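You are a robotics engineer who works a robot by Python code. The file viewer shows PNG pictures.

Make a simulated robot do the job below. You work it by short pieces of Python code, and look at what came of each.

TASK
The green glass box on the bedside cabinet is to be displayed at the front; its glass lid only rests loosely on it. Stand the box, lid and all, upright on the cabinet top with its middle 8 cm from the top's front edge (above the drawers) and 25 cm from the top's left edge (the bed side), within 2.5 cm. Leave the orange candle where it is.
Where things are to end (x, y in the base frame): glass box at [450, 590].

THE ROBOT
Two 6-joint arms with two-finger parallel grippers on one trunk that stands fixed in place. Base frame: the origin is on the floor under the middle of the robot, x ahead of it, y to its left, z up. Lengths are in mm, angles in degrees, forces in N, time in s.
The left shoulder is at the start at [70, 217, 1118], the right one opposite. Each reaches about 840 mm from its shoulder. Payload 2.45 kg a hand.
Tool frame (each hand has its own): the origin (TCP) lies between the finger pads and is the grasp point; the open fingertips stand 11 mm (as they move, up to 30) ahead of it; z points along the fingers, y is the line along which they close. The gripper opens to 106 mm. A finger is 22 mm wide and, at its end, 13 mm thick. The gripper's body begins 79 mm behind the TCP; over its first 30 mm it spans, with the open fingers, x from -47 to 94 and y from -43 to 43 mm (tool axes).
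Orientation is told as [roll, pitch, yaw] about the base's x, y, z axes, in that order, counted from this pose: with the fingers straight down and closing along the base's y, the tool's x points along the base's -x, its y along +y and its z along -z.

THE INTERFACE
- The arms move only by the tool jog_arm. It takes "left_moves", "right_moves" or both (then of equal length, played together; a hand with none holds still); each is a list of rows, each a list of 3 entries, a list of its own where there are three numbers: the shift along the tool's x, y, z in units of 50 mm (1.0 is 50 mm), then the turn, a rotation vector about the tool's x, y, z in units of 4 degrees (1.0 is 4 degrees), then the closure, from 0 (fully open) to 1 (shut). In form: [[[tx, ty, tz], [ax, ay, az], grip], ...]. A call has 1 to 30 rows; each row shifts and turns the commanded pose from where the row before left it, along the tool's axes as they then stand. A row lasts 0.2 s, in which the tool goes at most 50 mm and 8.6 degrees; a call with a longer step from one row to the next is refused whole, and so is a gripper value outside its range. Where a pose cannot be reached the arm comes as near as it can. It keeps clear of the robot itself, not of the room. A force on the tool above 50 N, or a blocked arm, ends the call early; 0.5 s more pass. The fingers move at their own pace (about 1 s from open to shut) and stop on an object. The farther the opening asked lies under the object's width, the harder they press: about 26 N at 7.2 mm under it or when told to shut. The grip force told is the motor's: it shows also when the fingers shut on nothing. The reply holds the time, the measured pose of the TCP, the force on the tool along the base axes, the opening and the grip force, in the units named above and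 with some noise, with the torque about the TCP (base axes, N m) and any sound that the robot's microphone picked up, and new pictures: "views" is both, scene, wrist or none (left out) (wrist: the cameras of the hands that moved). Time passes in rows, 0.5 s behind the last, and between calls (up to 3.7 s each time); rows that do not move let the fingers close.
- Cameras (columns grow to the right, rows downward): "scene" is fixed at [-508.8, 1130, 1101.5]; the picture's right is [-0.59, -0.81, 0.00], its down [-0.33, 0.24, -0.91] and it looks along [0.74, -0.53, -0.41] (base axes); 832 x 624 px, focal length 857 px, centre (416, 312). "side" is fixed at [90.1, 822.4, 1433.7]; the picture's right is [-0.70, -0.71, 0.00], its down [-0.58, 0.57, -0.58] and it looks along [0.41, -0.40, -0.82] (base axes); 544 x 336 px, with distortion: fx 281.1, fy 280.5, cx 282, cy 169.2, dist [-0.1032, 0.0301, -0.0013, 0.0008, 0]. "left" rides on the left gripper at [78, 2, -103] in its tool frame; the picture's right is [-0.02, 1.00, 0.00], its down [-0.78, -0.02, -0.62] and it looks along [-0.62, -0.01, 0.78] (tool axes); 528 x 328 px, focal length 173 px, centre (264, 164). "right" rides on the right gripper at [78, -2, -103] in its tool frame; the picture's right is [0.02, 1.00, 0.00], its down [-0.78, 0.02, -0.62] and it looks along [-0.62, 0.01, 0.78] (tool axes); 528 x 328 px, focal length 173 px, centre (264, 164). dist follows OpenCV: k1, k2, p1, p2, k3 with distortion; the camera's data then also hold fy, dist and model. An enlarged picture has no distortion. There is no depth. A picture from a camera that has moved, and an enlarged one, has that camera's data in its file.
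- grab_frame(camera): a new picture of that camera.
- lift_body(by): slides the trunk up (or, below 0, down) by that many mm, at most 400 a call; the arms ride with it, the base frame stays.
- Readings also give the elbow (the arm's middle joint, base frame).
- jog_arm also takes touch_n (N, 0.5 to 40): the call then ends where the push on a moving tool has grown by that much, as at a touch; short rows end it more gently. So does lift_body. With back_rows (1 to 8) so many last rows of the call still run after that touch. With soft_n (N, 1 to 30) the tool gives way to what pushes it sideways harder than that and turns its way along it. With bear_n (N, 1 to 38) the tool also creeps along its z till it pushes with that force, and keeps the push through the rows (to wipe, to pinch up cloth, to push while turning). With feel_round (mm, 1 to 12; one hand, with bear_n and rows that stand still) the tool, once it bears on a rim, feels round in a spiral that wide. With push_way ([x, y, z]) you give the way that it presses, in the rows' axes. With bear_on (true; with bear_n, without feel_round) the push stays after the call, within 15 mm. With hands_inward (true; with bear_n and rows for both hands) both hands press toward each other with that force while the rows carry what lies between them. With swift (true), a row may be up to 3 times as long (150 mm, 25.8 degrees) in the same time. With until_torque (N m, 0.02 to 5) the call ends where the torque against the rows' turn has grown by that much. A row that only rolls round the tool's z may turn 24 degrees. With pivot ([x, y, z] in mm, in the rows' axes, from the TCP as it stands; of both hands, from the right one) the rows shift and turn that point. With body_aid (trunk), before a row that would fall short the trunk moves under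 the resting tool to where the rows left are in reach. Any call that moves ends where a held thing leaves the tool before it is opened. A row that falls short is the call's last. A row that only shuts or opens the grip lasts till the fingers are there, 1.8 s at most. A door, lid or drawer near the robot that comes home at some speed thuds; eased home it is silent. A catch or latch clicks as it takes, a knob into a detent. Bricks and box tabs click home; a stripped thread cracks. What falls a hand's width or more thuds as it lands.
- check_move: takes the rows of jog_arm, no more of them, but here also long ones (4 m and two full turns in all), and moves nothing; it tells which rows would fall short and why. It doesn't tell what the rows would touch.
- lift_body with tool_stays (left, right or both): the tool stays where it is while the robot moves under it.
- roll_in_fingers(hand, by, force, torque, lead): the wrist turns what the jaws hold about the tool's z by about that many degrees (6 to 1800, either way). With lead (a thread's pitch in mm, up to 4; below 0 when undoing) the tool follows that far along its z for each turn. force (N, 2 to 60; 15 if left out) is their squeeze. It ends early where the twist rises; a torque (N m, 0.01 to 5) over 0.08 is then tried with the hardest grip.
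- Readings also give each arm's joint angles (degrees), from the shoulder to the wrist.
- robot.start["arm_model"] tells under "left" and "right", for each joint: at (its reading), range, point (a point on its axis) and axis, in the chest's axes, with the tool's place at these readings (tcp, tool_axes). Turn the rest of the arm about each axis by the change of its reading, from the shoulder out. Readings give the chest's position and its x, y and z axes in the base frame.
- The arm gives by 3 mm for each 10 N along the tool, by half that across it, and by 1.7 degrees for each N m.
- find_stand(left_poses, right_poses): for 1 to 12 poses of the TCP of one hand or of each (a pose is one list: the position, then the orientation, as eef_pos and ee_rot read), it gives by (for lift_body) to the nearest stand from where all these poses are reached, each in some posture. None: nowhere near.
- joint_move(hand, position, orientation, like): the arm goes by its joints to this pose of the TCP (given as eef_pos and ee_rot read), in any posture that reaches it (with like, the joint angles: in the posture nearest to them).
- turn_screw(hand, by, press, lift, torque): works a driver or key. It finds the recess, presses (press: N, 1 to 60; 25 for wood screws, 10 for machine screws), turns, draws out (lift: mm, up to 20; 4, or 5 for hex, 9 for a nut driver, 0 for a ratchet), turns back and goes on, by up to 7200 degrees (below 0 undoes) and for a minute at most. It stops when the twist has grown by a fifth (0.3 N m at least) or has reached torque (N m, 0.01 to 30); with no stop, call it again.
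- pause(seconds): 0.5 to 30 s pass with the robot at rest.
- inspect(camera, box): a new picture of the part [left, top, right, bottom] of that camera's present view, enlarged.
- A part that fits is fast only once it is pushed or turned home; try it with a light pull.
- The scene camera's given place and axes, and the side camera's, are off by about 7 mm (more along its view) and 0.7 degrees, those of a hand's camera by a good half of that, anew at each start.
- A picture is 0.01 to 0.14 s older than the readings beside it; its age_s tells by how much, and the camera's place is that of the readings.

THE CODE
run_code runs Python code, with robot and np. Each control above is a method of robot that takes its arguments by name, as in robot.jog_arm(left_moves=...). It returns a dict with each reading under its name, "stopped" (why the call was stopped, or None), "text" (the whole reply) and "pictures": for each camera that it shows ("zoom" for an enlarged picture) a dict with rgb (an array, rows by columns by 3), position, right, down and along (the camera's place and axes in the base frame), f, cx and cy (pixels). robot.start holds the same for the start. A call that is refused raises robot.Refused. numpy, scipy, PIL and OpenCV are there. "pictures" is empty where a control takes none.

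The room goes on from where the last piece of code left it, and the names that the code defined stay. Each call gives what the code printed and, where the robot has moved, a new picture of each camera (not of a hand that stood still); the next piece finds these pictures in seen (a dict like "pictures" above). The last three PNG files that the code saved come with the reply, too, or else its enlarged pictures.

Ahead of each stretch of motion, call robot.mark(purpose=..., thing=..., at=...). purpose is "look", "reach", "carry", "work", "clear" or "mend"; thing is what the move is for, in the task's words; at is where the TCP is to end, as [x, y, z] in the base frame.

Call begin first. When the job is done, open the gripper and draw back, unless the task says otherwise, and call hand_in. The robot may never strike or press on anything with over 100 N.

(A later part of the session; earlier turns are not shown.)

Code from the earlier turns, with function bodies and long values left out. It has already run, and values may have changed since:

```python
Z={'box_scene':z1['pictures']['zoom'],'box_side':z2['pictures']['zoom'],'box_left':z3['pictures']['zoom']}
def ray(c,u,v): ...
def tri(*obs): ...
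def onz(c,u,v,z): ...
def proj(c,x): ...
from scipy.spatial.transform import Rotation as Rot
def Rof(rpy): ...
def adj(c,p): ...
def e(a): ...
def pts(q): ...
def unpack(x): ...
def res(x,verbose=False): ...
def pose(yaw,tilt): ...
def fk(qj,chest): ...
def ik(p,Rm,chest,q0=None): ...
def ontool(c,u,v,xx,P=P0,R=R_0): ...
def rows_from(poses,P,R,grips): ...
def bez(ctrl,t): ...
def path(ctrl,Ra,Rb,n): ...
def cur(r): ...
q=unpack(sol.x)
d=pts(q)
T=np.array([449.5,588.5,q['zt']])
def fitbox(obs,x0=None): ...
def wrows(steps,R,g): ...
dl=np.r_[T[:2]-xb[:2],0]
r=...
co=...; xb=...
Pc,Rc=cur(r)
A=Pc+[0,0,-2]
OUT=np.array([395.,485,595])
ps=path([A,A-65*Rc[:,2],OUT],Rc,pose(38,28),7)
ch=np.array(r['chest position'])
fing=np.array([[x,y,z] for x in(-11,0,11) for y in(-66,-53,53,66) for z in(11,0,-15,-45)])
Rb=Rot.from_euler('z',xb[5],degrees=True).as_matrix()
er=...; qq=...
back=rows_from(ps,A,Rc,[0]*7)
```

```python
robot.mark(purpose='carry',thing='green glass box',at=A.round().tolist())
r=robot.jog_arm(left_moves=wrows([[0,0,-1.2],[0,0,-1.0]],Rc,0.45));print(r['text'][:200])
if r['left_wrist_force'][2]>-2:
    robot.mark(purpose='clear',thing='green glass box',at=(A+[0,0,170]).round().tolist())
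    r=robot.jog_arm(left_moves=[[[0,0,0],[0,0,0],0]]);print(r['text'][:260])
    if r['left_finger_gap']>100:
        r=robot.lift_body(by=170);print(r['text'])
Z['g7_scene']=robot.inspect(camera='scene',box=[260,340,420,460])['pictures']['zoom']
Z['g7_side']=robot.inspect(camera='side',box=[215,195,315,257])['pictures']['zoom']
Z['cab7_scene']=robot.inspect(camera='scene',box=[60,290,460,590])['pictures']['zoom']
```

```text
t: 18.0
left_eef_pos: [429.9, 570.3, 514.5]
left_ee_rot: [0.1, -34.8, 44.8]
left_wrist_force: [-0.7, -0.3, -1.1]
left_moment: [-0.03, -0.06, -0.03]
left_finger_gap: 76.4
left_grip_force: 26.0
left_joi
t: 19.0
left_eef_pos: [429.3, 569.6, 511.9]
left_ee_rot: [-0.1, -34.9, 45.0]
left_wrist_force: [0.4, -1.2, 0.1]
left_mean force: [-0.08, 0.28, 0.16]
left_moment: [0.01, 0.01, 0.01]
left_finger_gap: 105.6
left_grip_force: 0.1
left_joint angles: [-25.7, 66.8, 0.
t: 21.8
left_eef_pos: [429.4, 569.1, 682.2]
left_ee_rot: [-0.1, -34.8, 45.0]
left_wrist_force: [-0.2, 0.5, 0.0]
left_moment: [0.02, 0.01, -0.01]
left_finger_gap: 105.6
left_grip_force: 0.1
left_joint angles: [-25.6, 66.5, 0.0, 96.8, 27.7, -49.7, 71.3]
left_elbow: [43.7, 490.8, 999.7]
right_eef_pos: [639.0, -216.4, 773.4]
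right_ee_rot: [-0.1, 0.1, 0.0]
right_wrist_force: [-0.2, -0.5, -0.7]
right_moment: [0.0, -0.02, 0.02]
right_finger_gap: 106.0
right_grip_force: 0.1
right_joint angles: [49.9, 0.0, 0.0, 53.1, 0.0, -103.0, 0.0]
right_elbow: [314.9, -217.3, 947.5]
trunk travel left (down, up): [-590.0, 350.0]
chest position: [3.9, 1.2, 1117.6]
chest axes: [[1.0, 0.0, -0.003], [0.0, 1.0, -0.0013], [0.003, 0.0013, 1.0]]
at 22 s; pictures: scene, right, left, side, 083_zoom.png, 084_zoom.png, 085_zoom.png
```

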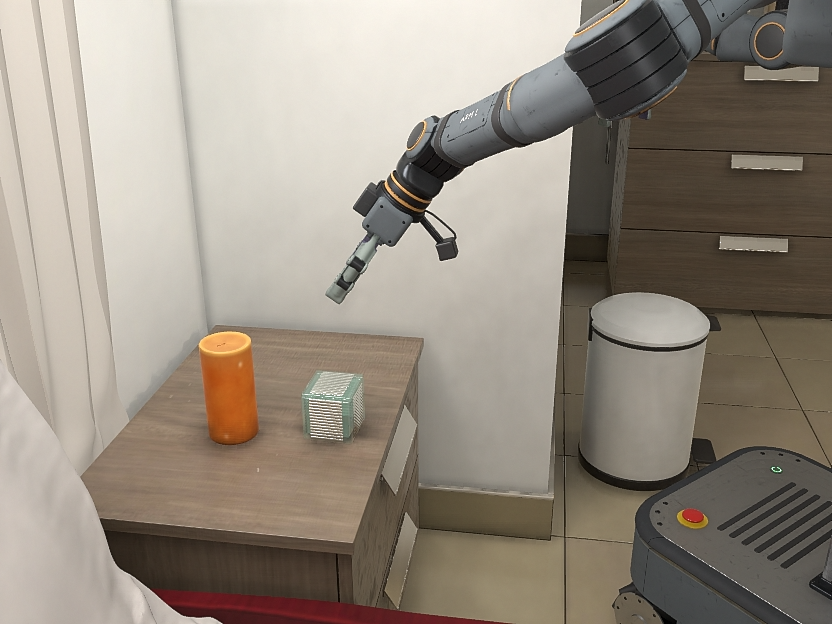

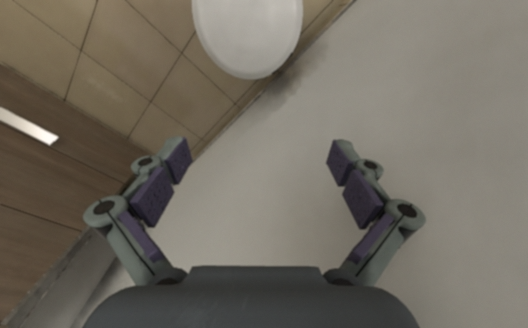

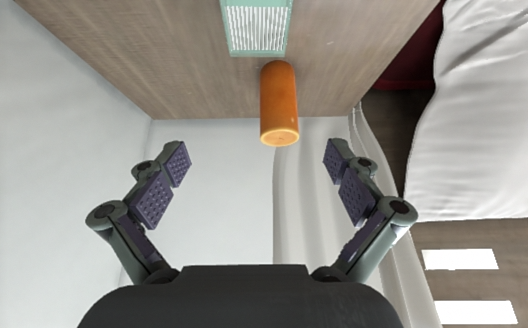

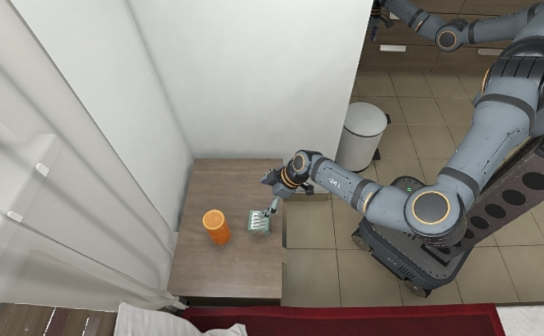

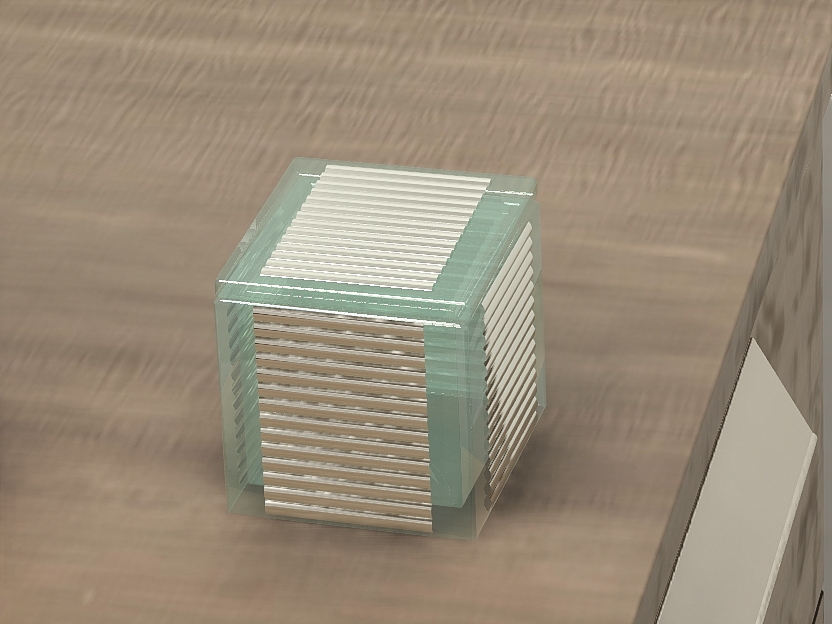

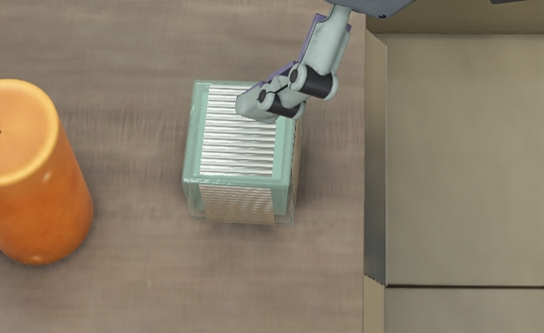

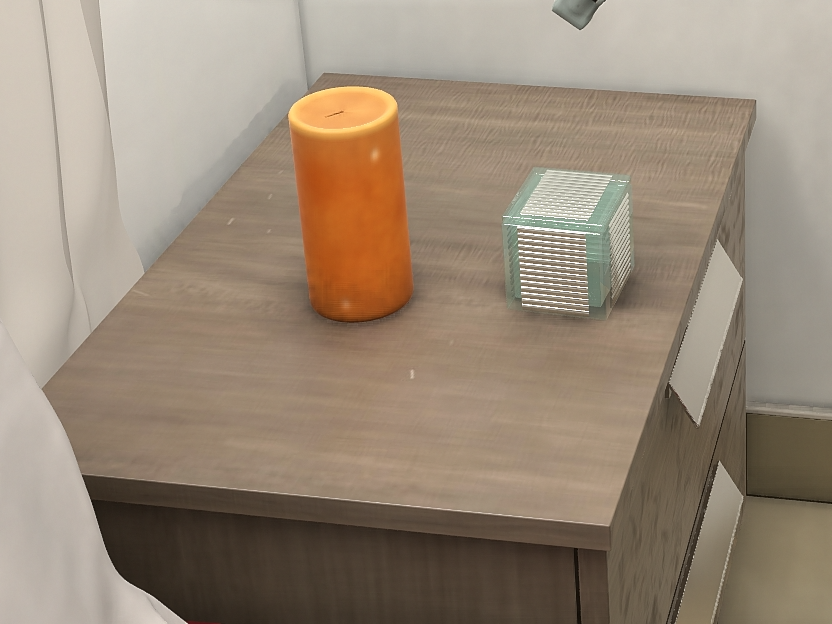

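```python
xb,er,co=fitbox([('tfar','g7_scene',297,157),('tleft','g7_scene',216,280),('bleft','g7_scene',229,513),('bnear','g7_scene',477,543),('bright','g7_scene',547,408),('wfar','g7_scene',328,165),('wleft','g7_scene',260,274),('wright','g7_scene',490,179),('wnear','g7_scene',432,290),
('tfar','g7_side',195,80),('tleft','g7_side',183,179),('wfar','g7_side',210,85),('wnear','g7_side',272,176),('wleft','g7_side',200,173),('bnear','g7_side',293,227),('bleft','g7_side',192,221)])
print(xb.round(1).tolist(),np.abs(er).max())
print('from front',round((xb[:3]-d['FL'])@e(q['ca']-90)),'from left',round(-(xb[:3]-d['FL'])@e(q['ca'])))
_=robot.inspect(camera='scene',box=[285,365,385,450])
```

```text
[449.2, 588.5, 441.2, 0.1, -0.3, 42.8] 3.8
from front 83 from left 248
at 22 s; pictures: 087_zoom.png
```

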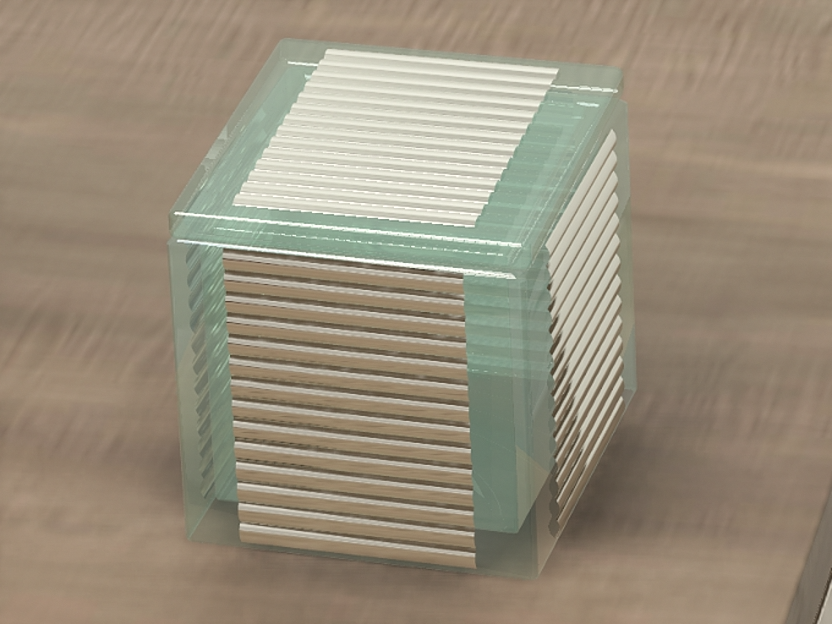

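Request:
hand_in()

```text
Handed in.
```

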